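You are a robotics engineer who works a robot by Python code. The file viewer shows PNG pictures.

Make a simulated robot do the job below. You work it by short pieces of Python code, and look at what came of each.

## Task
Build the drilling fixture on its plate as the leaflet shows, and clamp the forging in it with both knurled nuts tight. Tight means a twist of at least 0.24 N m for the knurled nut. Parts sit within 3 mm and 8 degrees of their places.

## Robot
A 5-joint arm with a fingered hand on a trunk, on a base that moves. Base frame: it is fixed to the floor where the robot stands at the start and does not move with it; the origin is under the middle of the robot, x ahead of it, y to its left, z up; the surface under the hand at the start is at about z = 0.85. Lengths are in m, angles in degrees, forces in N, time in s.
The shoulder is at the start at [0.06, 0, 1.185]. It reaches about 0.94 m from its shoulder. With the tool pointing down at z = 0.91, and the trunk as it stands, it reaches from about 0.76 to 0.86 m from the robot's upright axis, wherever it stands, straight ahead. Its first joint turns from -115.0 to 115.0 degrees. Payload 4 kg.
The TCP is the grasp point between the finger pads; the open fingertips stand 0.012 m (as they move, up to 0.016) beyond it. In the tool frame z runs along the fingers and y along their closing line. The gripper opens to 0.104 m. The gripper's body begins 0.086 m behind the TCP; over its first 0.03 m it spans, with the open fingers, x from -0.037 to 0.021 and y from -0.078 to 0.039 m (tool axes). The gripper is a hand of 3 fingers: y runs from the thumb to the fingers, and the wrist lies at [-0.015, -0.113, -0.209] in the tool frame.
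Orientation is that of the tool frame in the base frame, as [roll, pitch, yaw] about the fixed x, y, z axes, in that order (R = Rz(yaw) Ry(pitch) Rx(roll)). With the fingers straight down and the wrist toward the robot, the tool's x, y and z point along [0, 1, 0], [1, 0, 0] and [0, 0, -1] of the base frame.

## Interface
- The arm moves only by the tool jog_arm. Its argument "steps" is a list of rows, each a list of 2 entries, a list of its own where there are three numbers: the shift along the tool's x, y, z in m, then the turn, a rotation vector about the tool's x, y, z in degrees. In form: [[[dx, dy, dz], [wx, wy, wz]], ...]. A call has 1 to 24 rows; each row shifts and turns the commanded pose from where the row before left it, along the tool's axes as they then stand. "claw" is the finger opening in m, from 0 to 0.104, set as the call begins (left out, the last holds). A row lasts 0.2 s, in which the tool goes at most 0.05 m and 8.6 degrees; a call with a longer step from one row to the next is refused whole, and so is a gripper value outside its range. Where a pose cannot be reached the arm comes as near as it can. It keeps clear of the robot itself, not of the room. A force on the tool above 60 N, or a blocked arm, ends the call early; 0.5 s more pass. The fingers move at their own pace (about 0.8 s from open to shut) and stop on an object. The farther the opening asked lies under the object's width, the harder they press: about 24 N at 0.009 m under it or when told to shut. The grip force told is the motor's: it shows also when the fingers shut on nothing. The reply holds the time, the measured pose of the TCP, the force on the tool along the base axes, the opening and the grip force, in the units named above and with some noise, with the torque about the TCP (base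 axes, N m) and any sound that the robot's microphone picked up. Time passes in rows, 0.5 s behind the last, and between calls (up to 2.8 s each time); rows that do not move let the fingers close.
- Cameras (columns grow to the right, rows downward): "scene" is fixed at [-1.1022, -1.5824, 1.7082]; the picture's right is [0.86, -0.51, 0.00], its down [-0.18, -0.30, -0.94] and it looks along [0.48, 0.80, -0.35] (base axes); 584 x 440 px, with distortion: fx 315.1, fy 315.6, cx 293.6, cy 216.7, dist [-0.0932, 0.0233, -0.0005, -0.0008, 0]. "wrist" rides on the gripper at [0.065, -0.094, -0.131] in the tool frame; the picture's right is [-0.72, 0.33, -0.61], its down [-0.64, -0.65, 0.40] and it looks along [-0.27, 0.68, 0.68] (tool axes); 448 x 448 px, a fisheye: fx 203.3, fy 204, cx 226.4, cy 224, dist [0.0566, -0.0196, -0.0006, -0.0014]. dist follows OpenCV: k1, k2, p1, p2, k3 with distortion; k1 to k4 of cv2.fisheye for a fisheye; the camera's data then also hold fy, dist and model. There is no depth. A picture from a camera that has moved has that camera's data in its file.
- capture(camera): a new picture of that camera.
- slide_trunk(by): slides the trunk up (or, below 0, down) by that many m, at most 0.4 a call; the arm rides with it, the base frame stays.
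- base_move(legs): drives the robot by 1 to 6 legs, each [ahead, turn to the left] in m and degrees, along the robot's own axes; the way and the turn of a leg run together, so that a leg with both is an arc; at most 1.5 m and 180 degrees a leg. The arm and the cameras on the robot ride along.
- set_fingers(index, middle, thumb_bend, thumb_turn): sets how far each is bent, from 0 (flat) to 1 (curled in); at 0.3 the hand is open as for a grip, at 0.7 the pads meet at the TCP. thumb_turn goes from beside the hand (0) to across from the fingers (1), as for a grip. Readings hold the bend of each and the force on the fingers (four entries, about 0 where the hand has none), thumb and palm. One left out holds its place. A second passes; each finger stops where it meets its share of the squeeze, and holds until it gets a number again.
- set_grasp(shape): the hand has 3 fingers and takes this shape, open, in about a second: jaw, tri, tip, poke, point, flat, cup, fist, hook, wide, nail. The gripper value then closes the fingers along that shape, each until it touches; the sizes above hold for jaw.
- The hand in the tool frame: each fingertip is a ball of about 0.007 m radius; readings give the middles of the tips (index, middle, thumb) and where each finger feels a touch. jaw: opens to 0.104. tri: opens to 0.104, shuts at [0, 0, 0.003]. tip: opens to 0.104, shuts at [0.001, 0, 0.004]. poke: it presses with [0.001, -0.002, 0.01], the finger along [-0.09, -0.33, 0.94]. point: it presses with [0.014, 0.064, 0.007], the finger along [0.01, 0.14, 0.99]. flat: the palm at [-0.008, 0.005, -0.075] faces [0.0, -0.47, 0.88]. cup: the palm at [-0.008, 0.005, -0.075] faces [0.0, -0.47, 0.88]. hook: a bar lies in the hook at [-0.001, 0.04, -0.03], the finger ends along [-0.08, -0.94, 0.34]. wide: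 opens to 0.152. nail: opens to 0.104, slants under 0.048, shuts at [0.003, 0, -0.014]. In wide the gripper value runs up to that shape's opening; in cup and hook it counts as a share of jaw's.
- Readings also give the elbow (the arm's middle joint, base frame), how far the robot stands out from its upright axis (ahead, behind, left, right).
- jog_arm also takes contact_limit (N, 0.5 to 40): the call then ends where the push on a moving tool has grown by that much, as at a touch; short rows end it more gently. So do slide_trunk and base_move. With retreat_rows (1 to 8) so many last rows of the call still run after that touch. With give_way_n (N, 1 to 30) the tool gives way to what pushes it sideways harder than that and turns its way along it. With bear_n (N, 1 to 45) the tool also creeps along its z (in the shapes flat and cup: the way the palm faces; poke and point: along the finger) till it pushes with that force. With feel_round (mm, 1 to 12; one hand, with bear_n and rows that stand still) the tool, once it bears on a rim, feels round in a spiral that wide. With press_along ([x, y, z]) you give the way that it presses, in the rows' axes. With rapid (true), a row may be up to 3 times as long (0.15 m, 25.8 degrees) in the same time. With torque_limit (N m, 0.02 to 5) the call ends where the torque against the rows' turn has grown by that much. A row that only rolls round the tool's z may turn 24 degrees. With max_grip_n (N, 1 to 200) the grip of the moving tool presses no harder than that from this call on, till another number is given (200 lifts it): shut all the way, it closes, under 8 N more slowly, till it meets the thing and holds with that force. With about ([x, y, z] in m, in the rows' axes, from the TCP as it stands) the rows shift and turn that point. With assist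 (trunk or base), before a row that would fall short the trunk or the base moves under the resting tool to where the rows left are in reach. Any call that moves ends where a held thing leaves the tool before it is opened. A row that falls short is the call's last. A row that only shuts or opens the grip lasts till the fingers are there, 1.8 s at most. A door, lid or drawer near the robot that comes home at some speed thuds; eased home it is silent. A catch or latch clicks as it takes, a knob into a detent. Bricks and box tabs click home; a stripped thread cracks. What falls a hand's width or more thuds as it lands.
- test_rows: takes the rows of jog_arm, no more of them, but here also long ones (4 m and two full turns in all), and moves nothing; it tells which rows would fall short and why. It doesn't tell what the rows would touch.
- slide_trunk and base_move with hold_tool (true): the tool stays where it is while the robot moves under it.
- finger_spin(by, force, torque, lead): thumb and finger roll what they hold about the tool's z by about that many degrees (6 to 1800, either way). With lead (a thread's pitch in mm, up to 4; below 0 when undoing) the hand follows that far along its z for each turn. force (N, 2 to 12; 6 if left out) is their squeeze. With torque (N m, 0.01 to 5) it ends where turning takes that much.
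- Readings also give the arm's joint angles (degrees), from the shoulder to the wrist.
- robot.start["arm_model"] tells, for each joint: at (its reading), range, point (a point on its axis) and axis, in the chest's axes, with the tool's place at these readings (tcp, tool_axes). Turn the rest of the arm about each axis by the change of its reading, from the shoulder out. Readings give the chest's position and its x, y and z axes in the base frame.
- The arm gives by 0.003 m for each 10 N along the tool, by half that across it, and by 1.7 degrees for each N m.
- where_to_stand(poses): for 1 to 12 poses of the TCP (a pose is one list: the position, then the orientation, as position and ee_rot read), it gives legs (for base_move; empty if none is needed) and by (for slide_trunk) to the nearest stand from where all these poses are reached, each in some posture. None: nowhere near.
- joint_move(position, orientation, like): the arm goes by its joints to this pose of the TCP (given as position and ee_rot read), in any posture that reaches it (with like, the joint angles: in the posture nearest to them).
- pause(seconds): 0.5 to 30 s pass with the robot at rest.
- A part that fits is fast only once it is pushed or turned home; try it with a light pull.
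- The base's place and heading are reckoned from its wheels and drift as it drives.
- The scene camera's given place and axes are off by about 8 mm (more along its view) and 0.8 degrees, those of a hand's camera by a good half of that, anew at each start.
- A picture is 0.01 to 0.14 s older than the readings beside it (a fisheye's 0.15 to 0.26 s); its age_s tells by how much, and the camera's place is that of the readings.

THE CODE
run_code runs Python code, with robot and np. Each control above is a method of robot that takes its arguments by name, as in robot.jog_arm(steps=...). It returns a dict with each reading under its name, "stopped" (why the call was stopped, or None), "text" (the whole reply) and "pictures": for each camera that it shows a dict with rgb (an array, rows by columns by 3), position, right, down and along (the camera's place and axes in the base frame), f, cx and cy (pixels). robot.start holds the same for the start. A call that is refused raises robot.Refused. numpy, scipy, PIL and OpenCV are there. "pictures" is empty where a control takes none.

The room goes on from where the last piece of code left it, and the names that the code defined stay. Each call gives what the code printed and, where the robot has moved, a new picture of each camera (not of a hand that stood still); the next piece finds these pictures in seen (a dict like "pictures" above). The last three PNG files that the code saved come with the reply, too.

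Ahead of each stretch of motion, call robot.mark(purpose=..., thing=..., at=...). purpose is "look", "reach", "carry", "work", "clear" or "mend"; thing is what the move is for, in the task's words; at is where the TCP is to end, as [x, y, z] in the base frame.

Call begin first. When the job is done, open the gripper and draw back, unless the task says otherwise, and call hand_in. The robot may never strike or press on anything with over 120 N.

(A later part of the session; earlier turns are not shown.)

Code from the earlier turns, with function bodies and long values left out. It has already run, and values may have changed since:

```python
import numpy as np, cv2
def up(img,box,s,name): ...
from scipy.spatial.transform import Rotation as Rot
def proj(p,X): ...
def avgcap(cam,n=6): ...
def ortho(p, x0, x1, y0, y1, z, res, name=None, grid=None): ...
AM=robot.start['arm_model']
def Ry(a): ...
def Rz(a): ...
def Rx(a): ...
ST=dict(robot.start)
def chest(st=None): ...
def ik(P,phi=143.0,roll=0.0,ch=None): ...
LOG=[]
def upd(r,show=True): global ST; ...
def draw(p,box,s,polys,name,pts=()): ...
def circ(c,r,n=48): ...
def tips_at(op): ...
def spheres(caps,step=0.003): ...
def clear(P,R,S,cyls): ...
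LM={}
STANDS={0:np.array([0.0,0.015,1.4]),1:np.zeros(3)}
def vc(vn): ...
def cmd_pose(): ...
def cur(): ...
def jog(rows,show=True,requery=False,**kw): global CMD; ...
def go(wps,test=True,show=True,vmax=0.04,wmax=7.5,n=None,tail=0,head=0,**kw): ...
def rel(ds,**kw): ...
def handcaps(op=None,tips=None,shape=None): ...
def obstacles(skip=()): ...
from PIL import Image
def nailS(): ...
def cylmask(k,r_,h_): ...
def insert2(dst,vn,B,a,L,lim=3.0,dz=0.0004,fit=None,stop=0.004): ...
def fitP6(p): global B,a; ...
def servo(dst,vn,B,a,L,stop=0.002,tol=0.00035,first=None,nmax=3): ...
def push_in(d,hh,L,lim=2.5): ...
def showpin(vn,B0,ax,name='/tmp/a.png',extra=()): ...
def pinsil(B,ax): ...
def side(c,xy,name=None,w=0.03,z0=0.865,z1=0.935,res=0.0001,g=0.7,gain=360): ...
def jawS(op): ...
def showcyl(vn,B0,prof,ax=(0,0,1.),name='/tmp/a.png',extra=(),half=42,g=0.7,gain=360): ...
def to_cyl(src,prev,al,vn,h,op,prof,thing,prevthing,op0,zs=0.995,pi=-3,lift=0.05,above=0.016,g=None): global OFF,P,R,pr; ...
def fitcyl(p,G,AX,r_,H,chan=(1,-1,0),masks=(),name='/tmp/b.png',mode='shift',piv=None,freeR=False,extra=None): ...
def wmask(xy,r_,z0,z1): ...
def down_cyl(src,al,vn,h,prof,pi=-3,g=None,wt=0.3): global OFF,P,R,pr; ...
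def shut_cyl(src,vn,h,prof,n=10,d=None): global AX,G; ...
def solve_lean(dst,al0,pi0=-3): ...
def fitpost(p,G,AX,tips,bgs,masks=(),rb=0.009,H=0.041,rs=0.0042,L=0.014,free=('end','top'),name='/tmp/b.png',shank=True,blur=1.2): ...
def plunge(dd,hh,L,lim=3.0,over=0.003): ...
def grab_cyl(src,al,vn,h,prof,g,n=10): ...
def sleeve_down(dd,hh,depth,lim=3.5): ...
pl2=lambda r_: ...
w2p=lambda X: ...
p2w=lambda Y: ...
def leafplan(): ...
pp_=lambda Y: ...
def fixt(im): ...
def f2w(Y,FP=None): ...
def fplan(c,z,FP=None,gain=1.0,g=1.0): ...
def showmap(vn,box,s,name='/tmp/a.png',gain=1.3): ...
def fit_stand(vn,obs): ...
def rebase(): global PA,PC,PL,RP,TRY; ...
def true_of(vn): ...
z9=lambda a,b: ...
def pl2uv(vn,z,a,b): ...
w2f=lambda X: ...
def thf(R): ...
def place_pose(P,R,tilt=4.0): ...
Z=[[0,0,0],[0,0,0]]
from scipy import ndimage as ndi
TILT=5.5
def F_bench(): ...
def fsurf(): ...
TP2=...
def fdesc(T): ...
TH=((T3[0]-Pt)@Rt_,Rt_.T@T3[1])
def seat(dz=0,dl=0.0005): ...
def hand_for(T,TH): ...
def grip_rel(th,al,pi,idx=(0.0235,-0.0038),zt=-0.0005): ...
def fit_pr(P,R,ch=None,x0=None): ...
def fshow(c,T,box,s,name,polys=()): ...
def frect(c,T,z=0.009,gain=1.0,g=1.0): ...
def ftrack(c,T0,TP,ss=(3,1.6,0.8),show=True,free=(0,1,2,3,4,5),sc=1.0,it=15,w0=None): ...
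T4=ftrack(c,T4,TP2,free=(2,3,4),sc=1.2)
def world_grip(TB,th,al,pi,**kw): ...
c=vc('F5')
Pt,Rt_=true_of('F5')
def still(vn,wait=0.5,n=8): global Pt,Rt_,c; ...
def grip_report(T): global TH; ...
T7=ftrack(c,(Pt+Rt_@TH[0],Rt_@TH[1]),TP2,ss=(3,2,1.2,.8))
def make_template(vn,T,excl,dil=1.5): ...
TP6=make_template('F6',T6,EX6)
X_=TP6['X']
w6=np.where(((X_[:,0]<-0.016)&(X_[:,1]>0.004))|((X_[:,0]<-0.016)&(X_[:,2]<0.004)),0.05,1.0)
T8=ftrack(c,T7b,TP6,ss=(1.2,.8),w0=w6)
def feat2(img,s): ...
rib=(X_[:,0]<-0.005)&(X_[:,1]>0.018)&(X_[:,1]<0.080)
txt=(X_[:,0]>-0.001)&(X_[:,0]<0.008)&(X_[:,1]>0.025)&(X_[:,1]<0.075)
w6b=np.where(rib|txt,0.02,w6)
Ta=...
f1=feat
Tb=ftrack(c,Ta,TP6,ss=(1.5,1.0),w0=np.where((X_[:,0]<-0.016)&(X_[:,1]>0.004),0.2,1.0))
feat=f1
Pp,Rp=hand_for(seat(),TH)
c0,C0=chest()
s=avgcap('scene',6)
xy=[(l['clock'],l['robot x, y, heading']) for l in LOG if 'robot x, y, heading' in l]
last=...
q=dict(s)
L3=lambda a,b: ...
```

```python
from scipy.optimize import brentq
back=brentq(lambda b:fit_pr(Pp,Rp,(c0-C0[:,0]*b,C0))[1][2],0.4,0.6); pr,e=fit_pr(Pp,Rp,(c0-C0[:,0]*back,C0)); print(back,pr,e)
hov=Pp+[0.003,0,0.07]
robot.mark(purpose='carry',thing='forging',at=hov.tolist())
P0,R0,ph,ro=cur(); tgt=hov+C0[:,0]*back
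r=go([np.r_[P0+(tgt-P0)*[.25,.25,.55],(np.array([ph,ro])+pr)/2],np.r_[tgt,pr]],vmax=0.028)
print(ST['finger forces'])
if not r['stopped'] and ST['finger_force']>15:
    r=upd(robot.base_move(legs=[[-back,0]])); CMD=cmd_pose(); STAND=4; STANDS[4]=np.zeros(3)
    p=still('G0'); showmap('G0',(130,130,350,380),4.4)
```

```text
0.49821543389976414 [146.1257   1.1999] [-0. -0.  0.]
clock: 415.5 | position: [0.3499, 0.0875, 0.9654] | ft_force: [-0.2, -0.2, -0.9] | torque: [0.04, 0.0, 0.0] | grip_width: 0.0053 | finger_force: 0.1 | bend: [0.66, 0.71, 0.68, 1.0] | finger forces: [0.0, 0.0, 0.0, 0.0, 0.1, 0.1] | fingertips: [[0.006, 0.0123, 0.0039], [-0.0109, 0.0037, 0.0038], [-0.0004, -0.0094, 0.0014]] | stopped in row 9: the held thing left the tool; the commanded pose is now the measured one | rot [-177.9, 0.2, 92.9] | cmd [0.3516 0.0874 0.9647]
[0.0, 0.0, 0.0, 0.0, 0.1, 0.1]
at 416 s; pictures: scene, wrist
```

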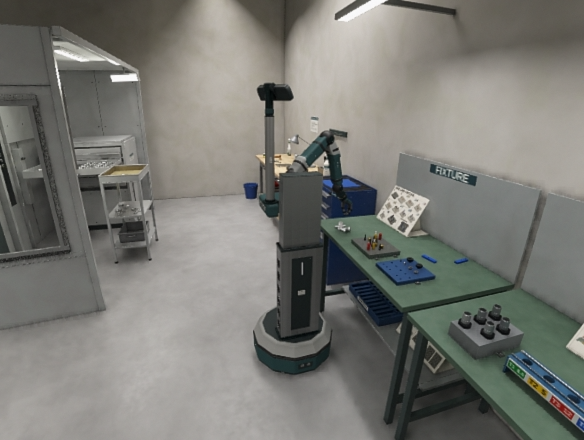

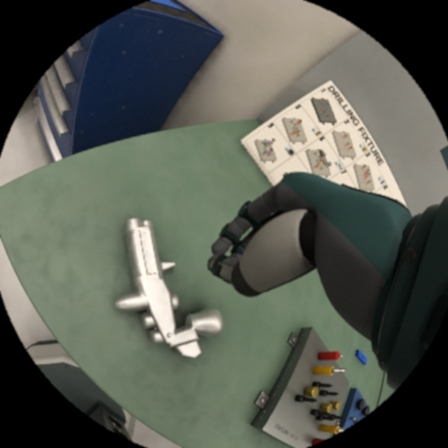

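```python
print(r['text'])
p=still('H0'); up(p['rgb'],(90,190,260,380),5.5,'/tmp/a.png')
im=ortho(c,0.18,0.48,-0.10,0.22,0.866,0.0003,'/tmp/b.png',0.02)
```

```text
clock: 415.5
position: [0.3499, 0.0875, 0.9654]
ee_rot: [-177.9, 0.2, 92.9]
ft_force: [-0.2, -0.2, -0.9]
torque: [0.04, 0.0, 0.0]
grip_width: 0.0053
finger_force: 0.1
shape: jaw
bend: [0.66, 0.71, 0.68, 1.0]
finger forces: [0.0, 0.0, 0.0, 0.0, 0.1, 0.1]
fingertips: [[0.006, 0.0123, 0.0039], [-0.0109, 0.0037, 0.0038], [-0.0004, -0.0094, 0.0014]]
joint angles: [75.5, 41.2, 0.0, 125.7, 0.0, -21.8, -0.5]
elbow: [0.1296, 0.0638, 1.5151]
joints allow a turn about the tool's z of: [0.0, 0.0]
trunk travel left (down, up): [-0.798, 0.192]
robot x, y, heading: [-0.1344, -0.0038, 78.0]
stands out: [0.286, 0.286, 0.326, 0.505]
chest position: [-0.1343, -0.0083, 1.2848]
chest axes: [[0.2075, 0.9782, 0.0013], [-0.9782, 0.2075, 0.0], [-0.0002, -0.0013, 1.0]]
stopped in row 9: the held thing left the tool; the commanded pose is now the measured one
H0 [0.3516 0.0878 0.9652] cmd [0.3516 0.0874 0.9647] F [-0.06, -0.33, 0.02] tq [0.01, -0.01, -0.01]
at 416 s; pictures: scene, wrist, a.png, b.png
```

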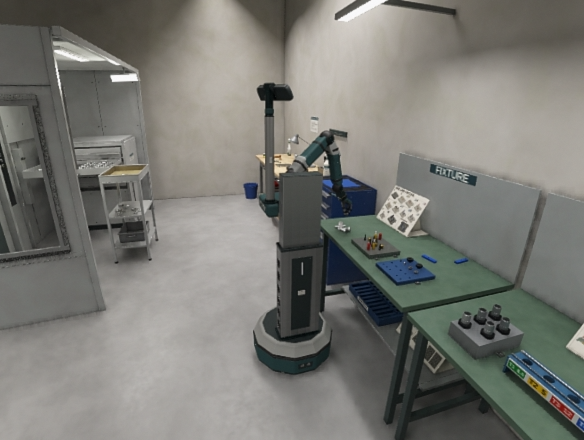

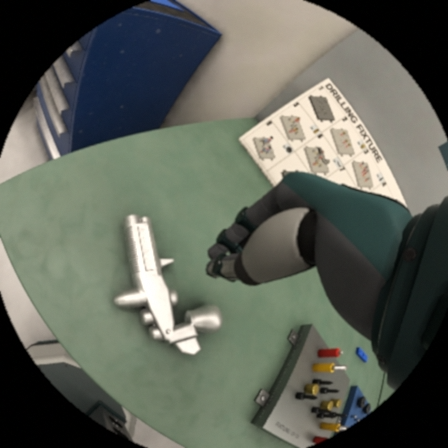

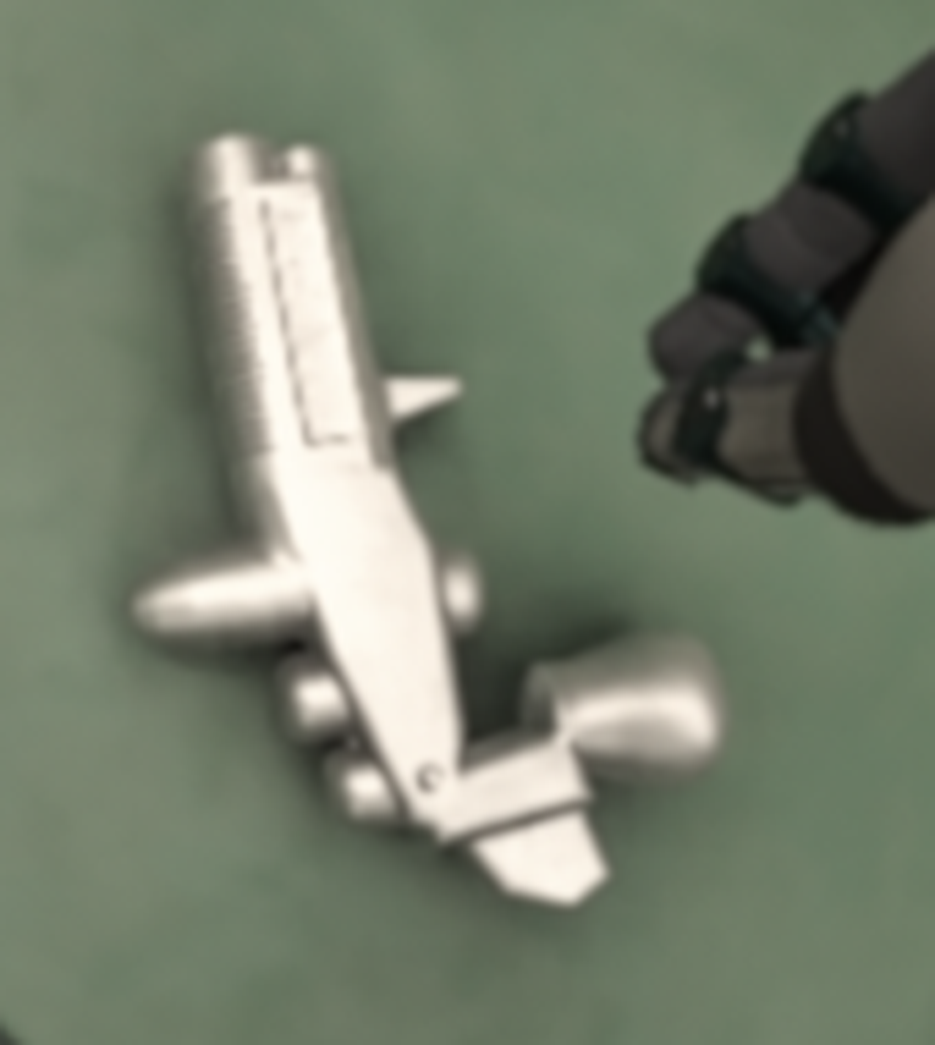

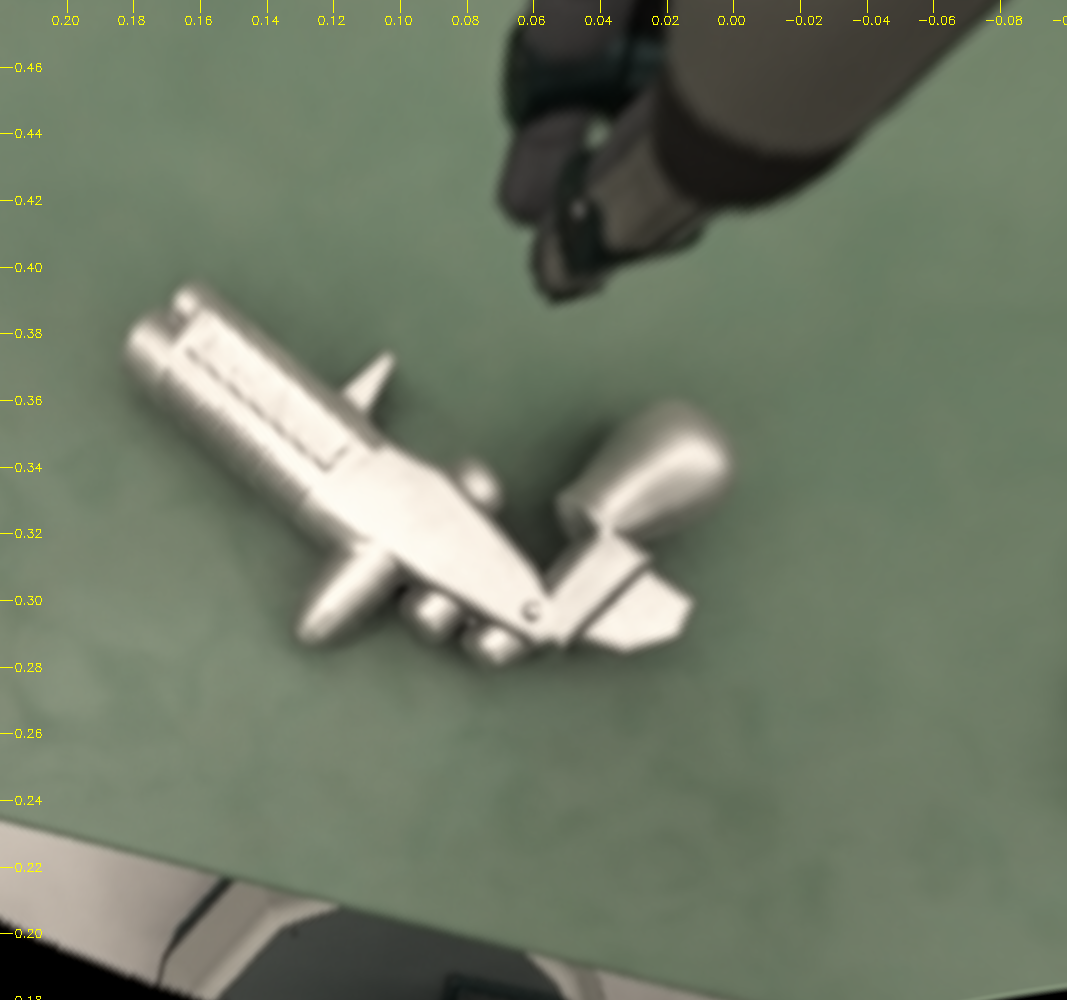

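```python
TP1=make_template('F1',F_bench(),[[(185,295),(200,288),(215,250),(260,250),(260,330),(170,330)]])
TH0=ftrack(c,(np.array([0.3275,0.0955,0.8622]),Rz(-39)@Ry(-TILT)),TP1,free=(2,3,4),ss=(3,2,1.2,.8),sc=1.2); print(fdesc(TH0), ((c['position']-TH0[0])@TH0[1]).round(3))
def fzoom(c,T,z=0.0,d=(-0.056,0.08),l=(0.025,-0.095),res=0.00012,g=1.3,gain=1.0,marks=()):
    Lg,Dg=np.meshgrid(np.arange(l[0],l[1],-res),np.arange(d[1],d[0],-res)); X=np.c_[Dg.ravel(),Lg.ravel(),np.full(Dg.size,z)]@T[1].T+T[0]; uv=proj(c,X).astype(np.float32)
    im=np.ascontiguousarray(cv2.remap(np.clip((c['rgbf']/255)**g*255*gain,0,255).astype(np.float32),uv[:,0].reshape(Dg.shape),uv[:,1].reshape(Dg.shape),cv2.INTER_CUBIC).clip(0,255).astype(np.uint8))
    f=lambda a,b:(int(round((l[0]-b)/res)),int(round((d[1]-a)/res)))
    for a in np.arange(-0.09,0.1,0.01):
        for b in np.arange(-0.1,0.1,0.01): cv2.drawMarker(im,f(a,b),(0,0,255),cv2.MARKER_CROSS,5,1)
        cv2.putText(im,'%d'%round(a*1e3),(2,f(a,0)[1]+4),0,0.45,(255,255,0),1); cv2.putText(im,'%d'%round(a*1e3),(f(0,a)[0]-10,12),0,0.45,(255,255,0),1)
    for (a,b),r_,col in marks: cv2.circle(im,f(a,b),int(r_/res),col,1,cv2.LINE_AA)
    return im
fx=[(w2p(LM[k]),r_,(255,0,255)) for k,r_ in [('P%d'%i,.0035) for i in range(1,7)]+[('SRt',.0085)]]
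mk=fx+[(np.array(t)*1e-3,.007,(255,0,0)) for t in((22.4,-3.5),(25.4,-22.6),(-27.9,-25.6))]+[(np.array(t)*1e-3,.007,(0,255,255)) for t in((26,-3.3),(18,-27.5),(-29.5,-36.6))]
Image.fromarray(fzoom(c,TH0,0.0,marks=mk,g=1.0)).save('/tmp/a.png'); Image.fromarray(fzoom(c,TH0,0.0095,marks=fx)).save('/tmp/b.png')
Image.fromarray(fzoom(vc('F4'),(np.array([0.3069,0.0069,0.8622]),T4[1]),0.0,marks=mk,g=1.0,d=(-0.056,0.05),l=(0.025,-0.065),res=0.0001)).save('/tmp/c.png')
```

```text
track rms 0.060 of 0.120
o [0.3282 0.1007 0.8622] yaw -41.06 pitch(far side down +) -5.50 roll(left up +) -0.00 [-0.057 -0.012  0.244]
at 416 s; pictures: a.png, b.png, c.png
```

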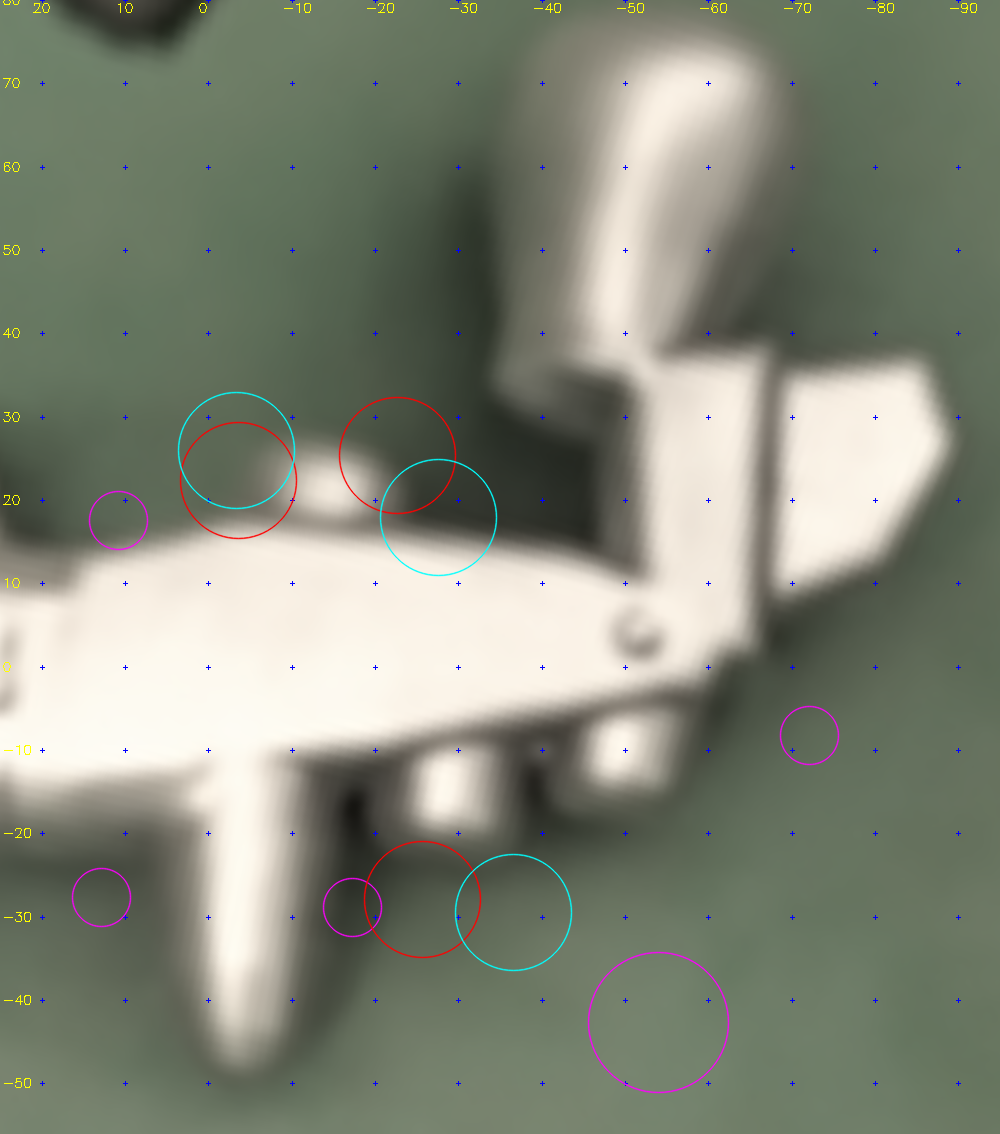

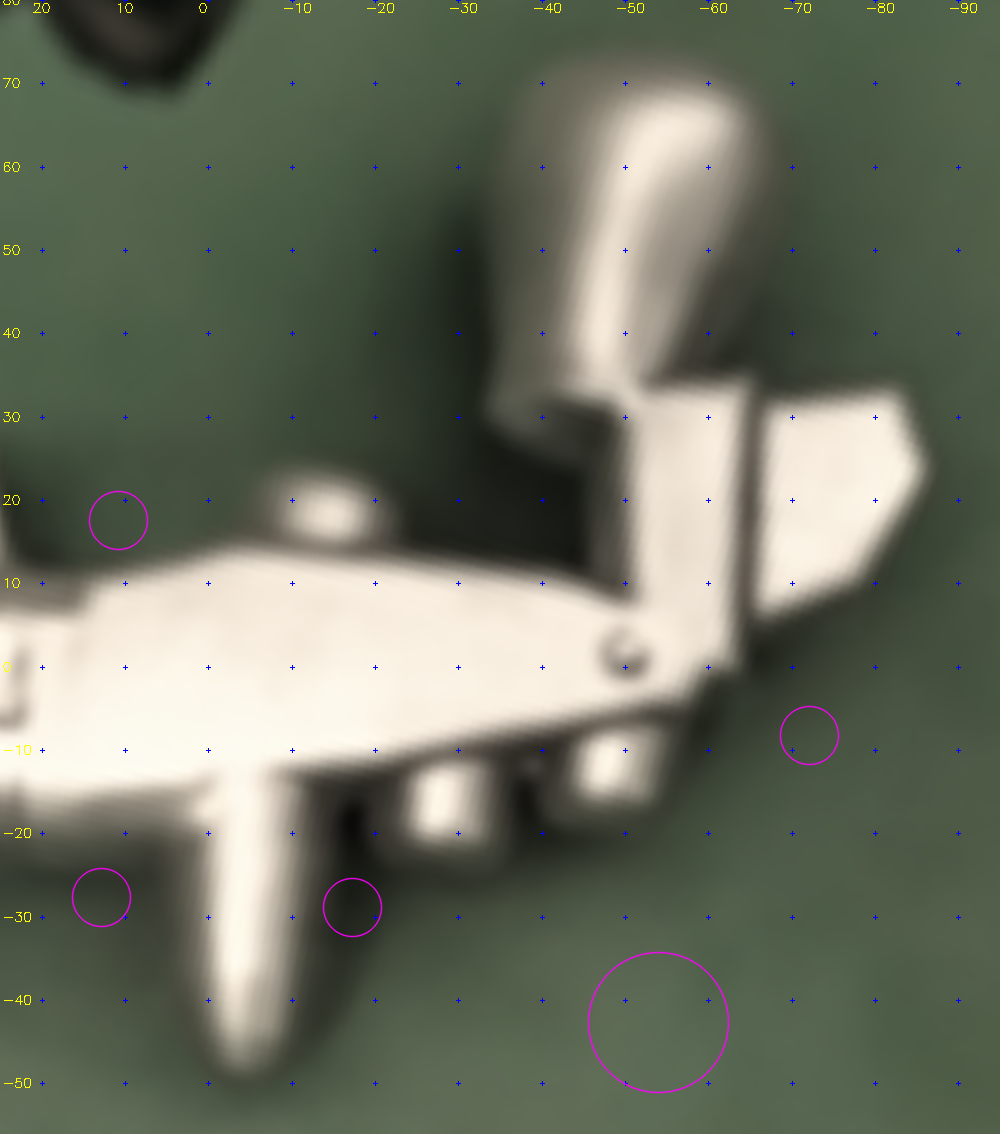

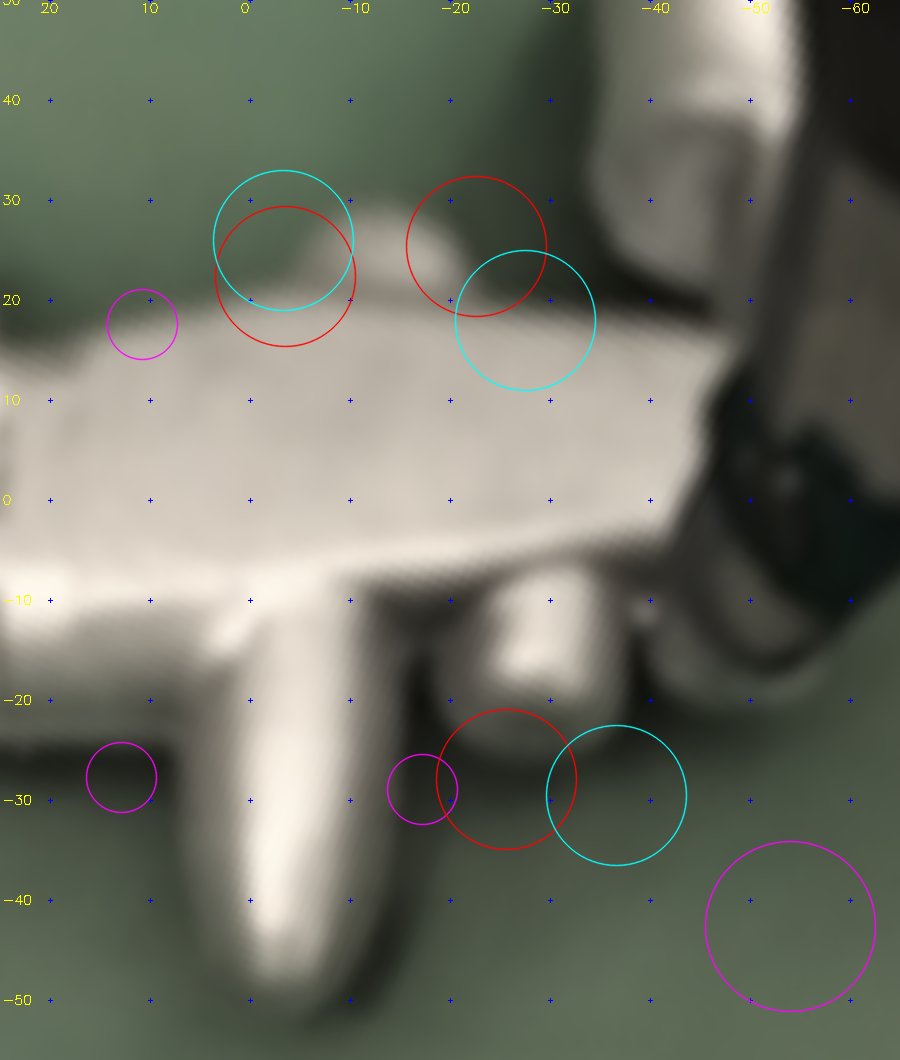

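```python
def grip2(th,al,pi,thumb=(-0.0255,-0.0400),zt=0.0,w=0.0595):
    R=Rz(th)@np.array([[0,1,0],[1,0,0],[0,0,-1.]])@Rx(pi)@Ry(al); op=w-0.0143
    T=tips_at(op); T[1]=[-0.012,T[0][1]-0.0145,0.003]; P=np.r_[thumb,zt]-R@T[2]; return P,R,op,T
To,Rs=seat(); ob=obstacles()
for th in(31,33):
  for al in(-10,-5,0,6):
    for pi in(-4,-1,2):
      P,R,op,T=grip2(th,al,pi); out=[]
      T2=T+[[0,.003,0],[0,.003,0],[0,-.003,0]]
      for S in(spheres(handcaps(tips=T,shape='jaw')),jawS(op+0.006)):
        out.append([float(round(clear(To+Rs@P,Rs@R,S,{k:ob[k]})[0]*1e3,1)) for k in('P3','slR','SRt')])
      print(th,al,pi,((P+T@R.T)[:2]*1e3).round(1).tolist(),out)
```

```text
31 -10 -4 [[22.5, -5.3, 2.2], [18.9, -27.9, 5.3]] [[1.8, 2.7, 3.0], [2.6, 0.5, 1.3]]
31 -10 -1 [[22.5, -5.3, -0.9], [19.1, -27.8, 3.0]] [[0.3, 3.4, 3.9], [1.4, 1.2, 2.2]]
31 -10 2 [[22.4, -5.3, -4.0], [19.2, -27.8, 0.6]] [[0.0, 4.1, 5.0], [1.2, 1.7, 3.1]]
31 -5 -4 [[22.4, -5.2, 2.7], [19.0, -28.0, 4.2]] [[2.8, 2.4, 1.3], [3.1, 0.2, -0.1]]
31 -5 -1 [[22.5, -5.1, -0.4], [19.2, -27.9, 1.9]] [[1.6, 3.1, 2.8], [2.6, 0.9, 1.0]]
31 -5 2 [[22.4, -5.2, -3.5], [19.2, -27.9, -0.4]] [[1.1, 3.8, 4.0], [2.2, 1.4, 2.1]]
31 0 -4 [[22.3, -5.1, 3.1], [19.1, -28.0, 3.1]] [[3.4, 2.1, -0.8], [3.6, -0.1, -2.2]]
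31 0 -1 [[22.4, -5.0, 0.0], [19.2, -27.9, 0.8]] [[2.9, 2.9, 1.0], [3.7, 0.6, -0.5]]
31 0 2 [[22.3, -5.1, -3.1], [19.2, -28.0, -1.6]] [[2.3, 3.6, 2.8], [3.3, 1.2, 1.2]]
31 6 -4 [[22.2, -5.0, 3.7], [19.2, -27.9, 1.8]] [[4.1, 1.9, -2.4], [4.1, -0.4, -3.9]]
31 6 -1 [[22.3, -5.0, 0.6], [19.2, -27.9, -0.5]] [[4.1, 2.6, -0.2], [4.1, 0.4, -1.9]]
31 6 2 [[22.3, -5.0, -2.5], [19.1, -27.9, -2.9]] [[3.8, 3.3, 1.7], [4.1, 1.0, 0.0]]
33 -10 -4 [[21.3, -3.6, 2.2], [18.5, -26.4, 5.3]] [[-0.3, 2.6, 2.6], [0.3, 0.3, 0.9]]
33 -10 -1 [[21.3, -3.6, -0.9], [18.6, -26.3, 3.0]] [[-1.8, 3.3, 3.6], [-0.7, 1.0, 1.8]]
33 -10 2 [[21.2, -3.7, -4.0], [18.7, -26.2, 0.6]] [[-2.3, 3.9, 4.7], [-1.0, 1.5, 2.8]]
33 -5 -4 [[21.2, -3.5, 2.7], [18.6, -26.4, 4.2]] [[0.6, 2.3, 0.9], [0.8, 0.1, -0.5]]
33 -5 -1 [[21.2, -3.5, -0.4], [18.7, -26.4, 1.9]] [[-0.5, 3.0, 2.4], [0.6, 0.8, 0.7]]
33 -5 2 [[21.1, -3.5, -3.5], [18.8, -26.3, -0.4]] [[-1.2, 3.7, 3.8], [-0.0, 1.3, 1.8]]
33 0 -4 [[21.1, -3.4, 3.1], [18.7, -26.4, 3.1]] [[1.2, 2.1, -1.1], [1.3, -0.2, -2.5]]
33 0 -1 [[21.1, -3.4, 0.0], [18.8, -26.4, 0.8]] [[0.8, 2.8, 0.8], [1.4, 0.6, -0.8]]
33 0 2 [[21.1, -3.4, -3.1], [18.8, -26.4, -1.6]] [[-0.0, 3.5, 2.7], [1.1, 1.1, 1.0]]
33 6 -4 [[21.0, -3.4, 3.7], [18.7, -26.3, 1.8]] [[1.9, 1.8, -2.4], [1.9, -0.4, -3.9]]
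33 6 -1 [[21.1, -3.3, 0.6], [18.8, -26.3, -0.5]] [[1.9, 2.6, -0.2], [1.9, 0.3, -2.0]]
33 6 2 [[21.1, -3.4, -2.5], [18.7, -26.4, -2.9]] [[1.5, 3.3, 1.8], [1.9, 0.9, 0.0]]
at 416 s; pictures: none, as the robot has not moved
```

```python
TB=TH0; c0,C0=chest()
Pg,Rg,op,Tg=grip2(34.5,-3,-0.5,thumb=(-0.0257,-0.0420),zt=0.0005,w=0.0615); print(((Pg+Tg@Rg.T)*1e3).round(1),op)
for S in(spheres(handcaps(tips=Tg,shape='jaw')),jawS(op+0.006)): print([float(round(clear(To+Rs@Pg,Rs@Rg,S,{k:ob[k]})[0]*1e3,1)) for k in('P3','slR','SRt')])
Pw=TB[0]+TB[1]@Pg; Rw=TB[1]@Rg; print(Pw,Rot.from_matrix(Rw).as_euler('xyz',degrees=True),(Pw+Tg@Rw.T).round(4))
fw=brentq(lambda b:fit_pr(Pw,Rw,(c0+C0[:,0]*b,C0))[1][2],0.0,0.3); ch=(c0+C0[:,0]*fw,C0); pr,e=fit_pr(Pw,Rw,ch); print(fw,pr,ik(Pw,*pr,ch=ch)[0],w2p(ch[0]))
Pp,Rp=To+Rs@Pg,Rs@Rg
bk=brentq(lambda b:fit_pr(Pp,Rp,(c0-C0[:,0]*b,C0))[1][2],0.3,0.9); ch=(c0-C0[:,0]*bk,C0); pr2,e=fit_pr(Pp,Rp,ch); print(bk,pr2,ik(Pp,*pr2,ch=ch)[0],w2p(ch[0]),np.linalg.norm(w2p(ch[0])-[-0.155,-0.614]))
```

```text
[[ 21.6  -3.1  -0.2]
 [ 19.8 -26.1   1.6]
 [-25.7 -42.    0.5]] 0.0472
[-0.0, 1.9, 0.3]
[1.0, -0.7, -1.2]
[0.3115 0.0821 0.866 ] [174.9416   6.1004  83.0478] [[0.3424 0.0842 0.864 ]
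 [0.3258 0.0682 0.8657]
 [0.2813 0.0859 0.8602]]
0.1210757878224437 [137.5736  -9.047 ] [ 91.6798  60.2069   0.     130.0915   0.     -52.7248  -9.047 ] [-0.4951  0.2865]
0.5434054192027337 [142.382  -4.907] [ 61.5685  55.2922   0.     107.4894   0.     -20.3995  -4.907 ] [-0.4701 -0.3775] 0.39402084998035414
at 416 s; pictures: none, as the robot has not moved
```

```python
GP2=dict(th=34.5,al=-4,pi=0.8,thumb=(-0.0257,-0.0418),zt=0.0005,w=0.0615)
Pg,Rg,op,Tg=grip2(**GP2); Pw=TB[0]+TB[1]@Pg; Rw=TB[1]@Rg; print(((Pg+Tg@Rg.T)*1e3).round(1))
fw=brentq(lambda b:fit_pr(Pw,Rw,(c0+C0[:,0]*b,C0))[1][2],0.0,0.3); print(fw)
robot.mark(purpose='mend',thing='forging',at=(Pw+[0,0,0.03]).tolist())
r=upd(robot.base_move(legs=[[fw,0]]),False); CMD=cmd_pose(); STAND=4; STANDS[4]=np.zeros(3); print(r['stopped'],ST['robot x, y, heading'])
pr,e=fit_pr(Pw,Rw); print(pr,e)
r=go([np.r_[Pw+[0,0.02,0.06],pr],np.r_[Pw+[0,0,0.030],pr]],claw=0.068)
p=still('H1')
TP4=make_template('F4',(np.array([0.3069,0.0069,0.8622]),T4[1]),[[(188,288),(215,280),(215,250),(260,250),(260,330),(170,330)]])
for TP_,sc_ in((TP2,1.12),(TP6,1.12),(TP1,0.85)):
    Ta=ftrack(c,TB,TP_,free=(2,3,4),ss=(4,3,2,1.2,.8),sc=sc_); print(fdesc(Ta))
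Image.fromarray(fzoom(c,Ta,0.0,d=(-0.056,0.05),l=(0.025,-0.065),res=0.0001,g=1.0)).save('/tmp/a.png')
```

```text
[[ 21.6  -2.9  -1.7]
 [ 19.8 -25.9   0.7]
 [-25.7 -41.8   0.5]]
0.13296777730837636
None [-0.112, 0.1254, 78.0]
[138.7243 -10.7172] [-0.0001  0.     -0.0402]
clock: 420.5 | position: [0.3116, 0.083, 0.8958] | ft_force: [0.5, -0.2, 0.2] | torque: [-0.04, 0.02, -0.03] | grip_width: 0.0676 | finger_force: 0.0 | bend: [0.44, 0.44, 0.44, 0.99] | finger forces: [0.0, 0.0, 0.1, 0.0, 0.0, 0.0] | fingertips: [[0.006, 0.0405, 0.0039], [-0.011, 0.041, 0.0047], [-0.0002, -0.042, 0.0029]] | rot [176.5, 7.0, 83.3] | cmd [0.3121 0.0823 0.8956]
H1 [0.3112 0.0832 0.8961] cmd [0.3121 0.0823 0.8956] F [-0.07, -0.11, 0.09] tq [-0.04, -0.01, 0.02]
track rms 0.041 of 0.097
o [0.3265 0.0991 0.8622] yaw -40.88 pitch(far side down +) -5.50 roll(left up +) -0.00
track rms 0.031 of 0.093
o [0.3264 0.099  0.8622] yaw -40.85 pitch(far side down +) -5.50 roll(left up +) -0.00
track rms 0.042 of 0.106
o [0.3255 0.1004 0.8622] yaw -40.96 pitch(far side down +) -5.50 roll(left up +) 0.00
at 421 s; pictures: scene, wrist, a.png
```

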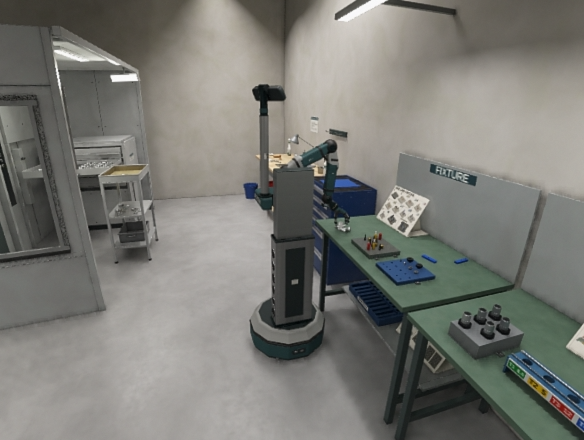

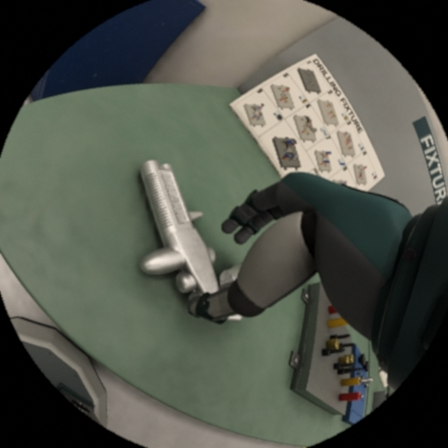

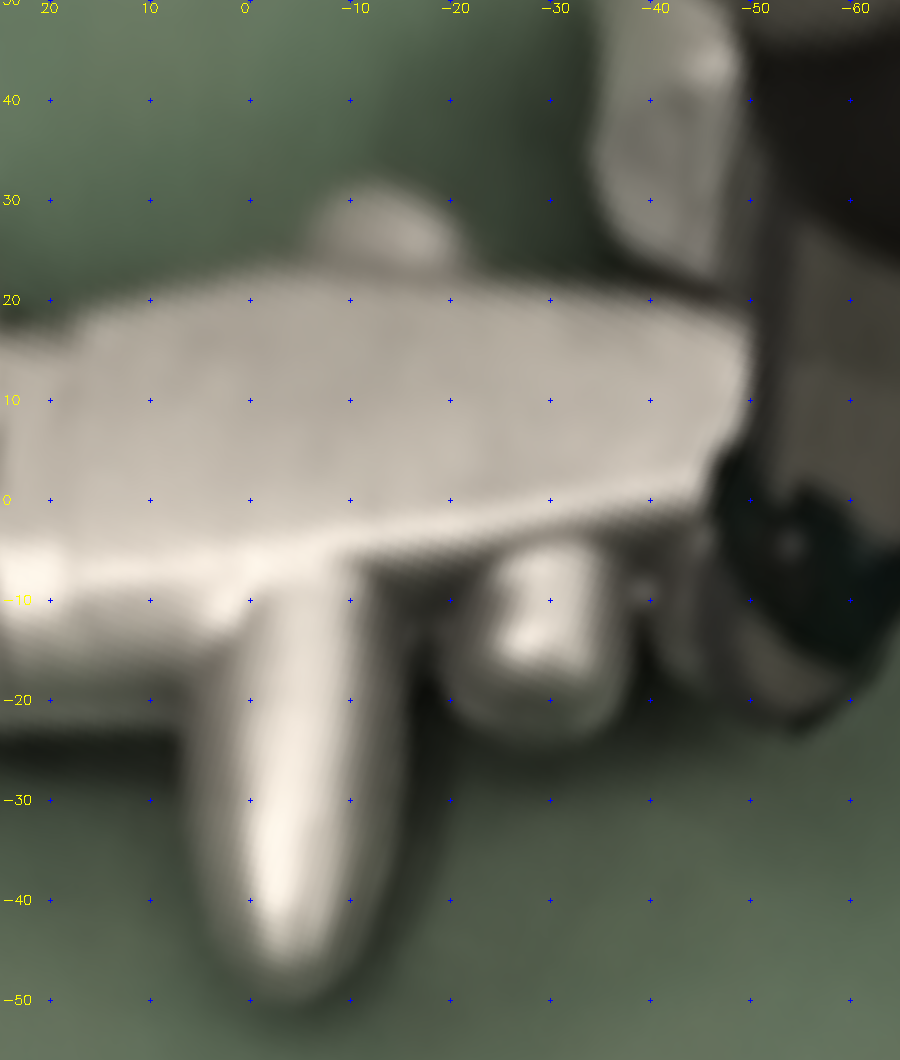

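```python
TB=(np.array([0.3264,0.099,0.8622]),Rz(-40.85)@Ry(-TILT)); Pw=TB[0]+TB[1]@Pg; Rw=TB[1]@Rg; pr,e=fit_pr(Pw,Rw); print(Pw,e)
OFF=np.array([-0.0003,0.0003,0.0])
robot.mark(purpose='reach',thing='forging',at=Pw.tolist())
r=go([np.r_[Pw+[0,0,0.02],pr],np.r_[Pw+[0,0,0.004],pr]],vmax=0.009)
if not r['stopped']: r=rel([[0,0,-0.002]]*2,contact_limit=2.5)
p=still('H2')
Ta=ftrack(c,TB,TP6,ss=(2,1.2,.8)); print(fdesc(Ta)); Tb=ftrack(c,TB,TP2,ss=(2,1.2,.8)); print(fdesc(Tb)); Tc=ftrack(c,TB,TP6,free=(2,3,4),ss=(2,1.2,.8)); print(fdesc(Tc))
for T_ in(Ta,Tb,Tc): print(((Pt+Tg@Rt_.T-T_[0])@T_[1]*1e3).round(1).tolist())
up(p['rgb'],(120,120,340,340),4.5,'/tmp/b.png')
```

```text
[0.3101 0.0805 0.8653] [-0.0012  0.0003 -0.3853]
clock: 422.0 | position: [0.3112, 0.081, 0.8679] | ft_force: [-0.9, -0.2, -0.1] | torque: [0.01, -0.01, 0.01] | grip_width: 0.0676 | finger_force: 0.0 | bend: [0.44, 0.44, 0.44, 0.99] | finger forces: [0.0, 0.0, 0.0, 0.0, 0.1, 0.1] | fingertips: [[0.006, 0.0405, 0.0039], [-0.011, 0.041, 0.0047], [-0.0002, -0.042, 0.0029]] | rot [176.3, 7.0, 82.8] | cmd [0.3104 0.0802 0.8693]
clock: 422.7 | position: [0.3098, 0.0798, 0.8653] | ft_force: [-0.2, 1.0, 0.0] | torque: [-0.01, 0.01, 0.02] | grip_width: 0.0676 | finger_force: 0.0 | bend: [0.44, 0.44, 0.44, 0.99] | finger forces: [0.1, 0.0, 0.1, 0.1, 0.1, 0.0] | fingertips: [[0.006, 0.0405, 0.0039], [-0.011, 0.041, 0.0047], [-0.0002, -0.042, 0.0029]] | rot [176.3, 7.1, 82.8] | cmd [0.3104 0.0802 0.8653]
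H2 [0.3105 0.0792 0.8654] cmd [0.3104 0.0802 0.8653] F [-0.44, 0.27, -0.17] tq [0.03, 0.03, 0.0]
track rms 0.026 of 0.090
o [0.3289 0.0978 0.8624] yaw -40.31 pitch(far side down +) -6.29 roll(left up +) 0.80
track rms 0.035 of 0.094
o [0.3291 0.0978 0.8622] yaw -40.34 pitch(far side down +) -6.36 roll(left up +) 0.82
track rms 0.030 of 0.090
o [0.3289 0.0977 0.8622] yaw -40.85 pitch(far side down +) -5.50 roll(left up +) -0.00
[[20.1, -4.8, -2.0], [18.0, -27.6, 0.9], [-27.7, -42.8, 1.7]]
[[20.1, -4.9, -1.8], [17.9, -27.8, 1.1], [-27.8, -43.0, 1.9]]
[[20.2, -4.5, -1.6], [18.2, -27.4, 1.0], [-27.4, -43.0, 0.9]]
at 423 s; pictures: scene, wrist, b.png
```

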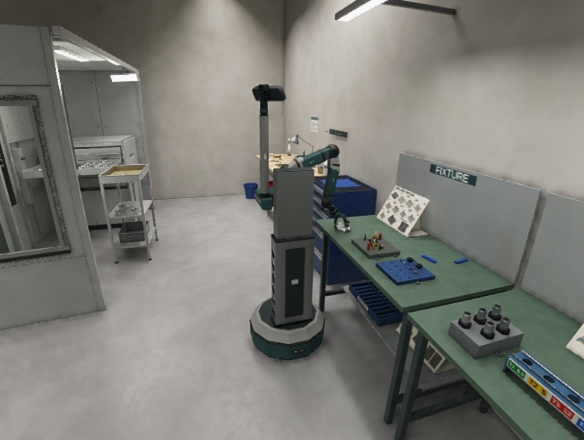

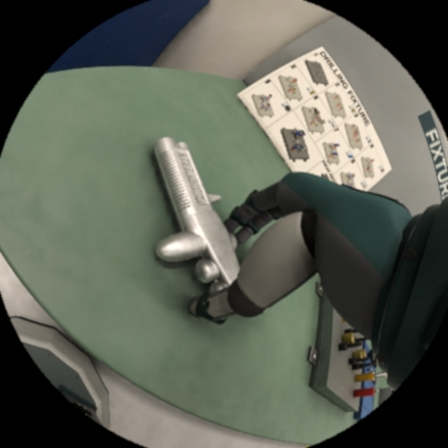

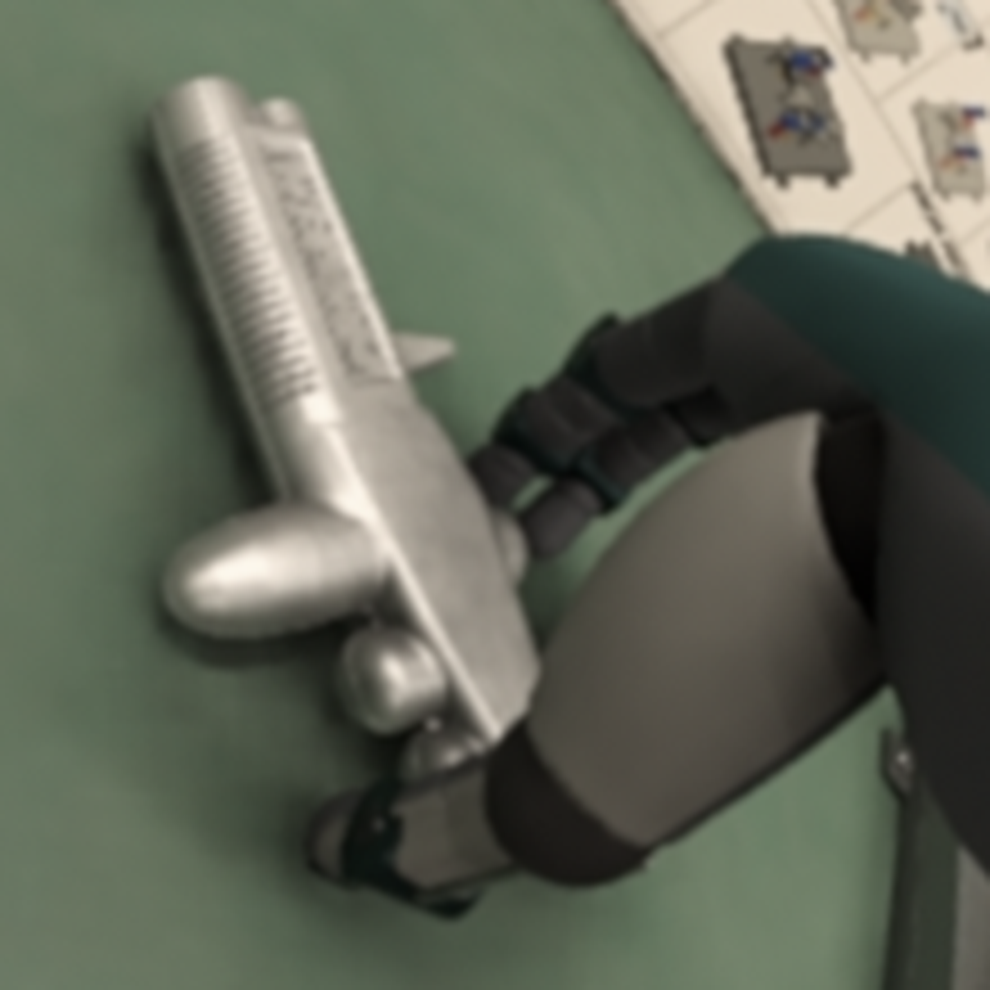

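```python
d=Ta[1]@[0.0015,0.0018,0]; d[2]=-0.0003
r=rel([d])
r=jog([Z]*5,claw=0.0,max_grip_n=24)
p=still('H3',wait=0)
T9=ftrack(c,Ta,TP6,ss=(2,1.2,.8)); print(fdesc(T9)); grip_report(T9); up(p['rgb'],(120,120,340,340),4.5,'/tmp/b.png')
print((np.array(ST['touch'])-np.array(ST['fingertips']))*1e3)
```

```text
clock: 423.9 | position: [0.3118, 0.0806, 0.8653] | ft_force: [-0.9, 0.2, 0.3] | torque: [-0.01, -0.04, -0.01] | grip_width: 0.0676 | finger_force: 0.0 | bend: [0.44, 0.44, 0.44, 0.99] | finger forces: [0.0, 0.0, 0.0, 0.1, 0.1, 0.0] | fingertips: [[0.006, 0.0405, 0.0039], [-0.011, 0.041, 0.0047], [-0.0002, -0.042, 0.0029]] | rot [176.3, 7.0, 82.9] | cmd [0.3127 0.0806 0.865 ]
clock: 426.2 | position: [0.3134, 0.0811, 0.8646] | ft_force: [0.1, 0.4, 0.1] | mean force: [0.31, 0.26, 0.13] | torque: [0.02, 0.03, 0.0] | grip_width: 0.0382 | finger_force: 24.0 | bend: [0.52, 0.58, 0.55, 1.0] | finger forces: [13.4, 9.6, 0.0, 0.0, 23.9, 0.0] | fingertips: [[0.0071, 0.0305, 0.0039], [-0.0117, 0.0234, 0.004], [0.0, -0.0286, 0.0021]] | touch: [[0.0047, 0.0285, 0.0023], [-0.009, 0.0201, 0.003], [-0.0005, -0.0239, 0.0029]] | rot [176.3, 7.0, 82.8] | cmd [0.3127 0.0806 0.865 ]
H3 [0.3115 0.081  0.8637] cmd [0.3127 0.0806 0.865 ] F [0.31, 0.26, 0.13] tq [0.02, 0.03, 0.0]
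track rms 0.029 of 0.090
o [0.329  0.098  0.8617] yaw -41.18 pitch(far side down +) -6.68 roll(left up +) 0.85
tips in forging frame [[19.4, -1.5, -3.1], [24.2, -20.9, -1.6], [-25.2, -40.6, 1.8]]
{'SRt': 3.1, 'B': 13.4, 'P3': -3.5, 'P5': 11.1, 'slR': 3.7}
[[-2.4 -2.  -1.6]
 [ 2.7 -3.3 -1. ]
 [-0.5  4.7  0.8]]
at 426 s; pictures: scene, wrist, b.png
```

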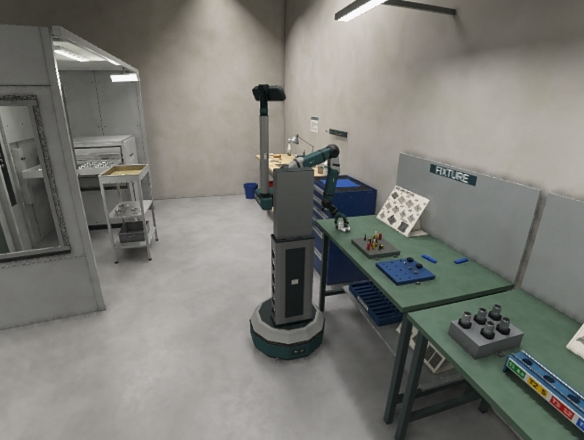

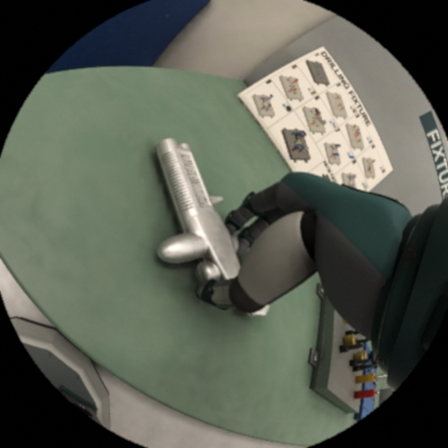

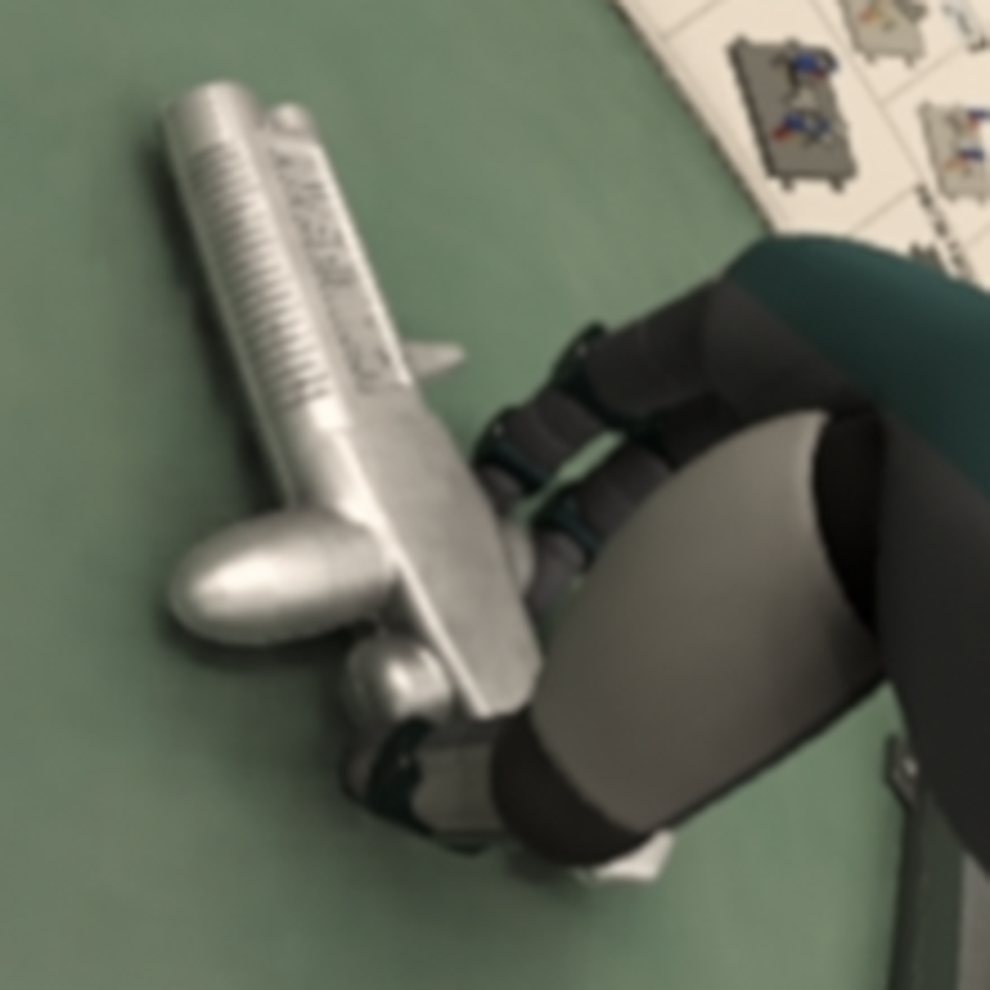

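```python
TP9=make_template('H3',T9,[[(215,212),(260,212),(260,330),(190,330),(190,286),(215,280),(226,277),(230,266),(224,240)]])
X_=TP9['X']; w9=np.where((X_[:,0]<-0.016)&(X_[:,1]>0.004),0.2,1.0)
def held(TPx=None,w=None):
    global feat
    f1=feat; feat=feat2
    try: T=ftrack(c,(Pt+Rt_@TH[0],Rt_@TH[1]),TPx or TP9,ss=(2.5,1.5,1.0),w0=w9 if w is None else w)
    finally: feat=f1
    print(fdesc(T)); grip_report(T); return T
robot.mark(purpose='carry',thing='forging',at=(CMD[0]+[0,0,0.022]).tolist())
r=rel([[0,0,0.002],[0,0,0.003],[0,0,0.004],[0,0,0.005],[0,0,0.004],[0,0,0.003],[0,0,0.001]]+[[0,0,0]]*3)
p=still('H4',wait=0); T10=held(); up(p['rgb'],(120,120,340,340),4.5,'/tmp/b.png')
```

```text
clock: 428.5 | position: [0.3116, 0.079, 0.8878] | ft_force: [0.1, 0.5, -4.9] | mean force: [-0.05, 0.08, -4.25] | torque: [0.0, 0.07, -0.03] | grip_width: 0.0378 | finger_force: 24.6 | bend: [0.52, 0.57, 0.55, 1.0] | finger forces: [13.6, 10.9, 0.0, 0.0, 23.8, 0.1] | fingertips: [[0.0073, 0.0293, 0.0035], [-0.0117, 0.0234, 0.004], [0.0, -0.0286, 0.0021]] | touch: [[0.005, 0.027, 0.0041], [-0.0094, 0.0214, 0.0044], [0.0006, -0.0239, 0.0027]] | rot [176.5, 7.1, 82.9] | cmd [0.3127 0.0806 0.887 ]
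H4 [0.3118 0.0794 0.8878] cmd [0.3127 0.0806 0.887 ] F [-0.05, 0.08, -4.25] tq [0.0, 0.07, -0.03]
track rms 0.008 of 0.059
o [0.3288 0.0959 0.8844] yaw -41.22 pitch(far side down +) -7.94 roll(left up +) -2.08
tips in forging frame [[18.5, -1.2, -1.8], [24.4, -20.2, -1.8], [-24.9, -40.1, 1.7]]
{'SRt': 2.5, 'B': 13.4, 'P3': -3.3, 'P5': 10.7, 'slR': 4.1}
at 428 s; pictures: scene, wrist, b.png
```

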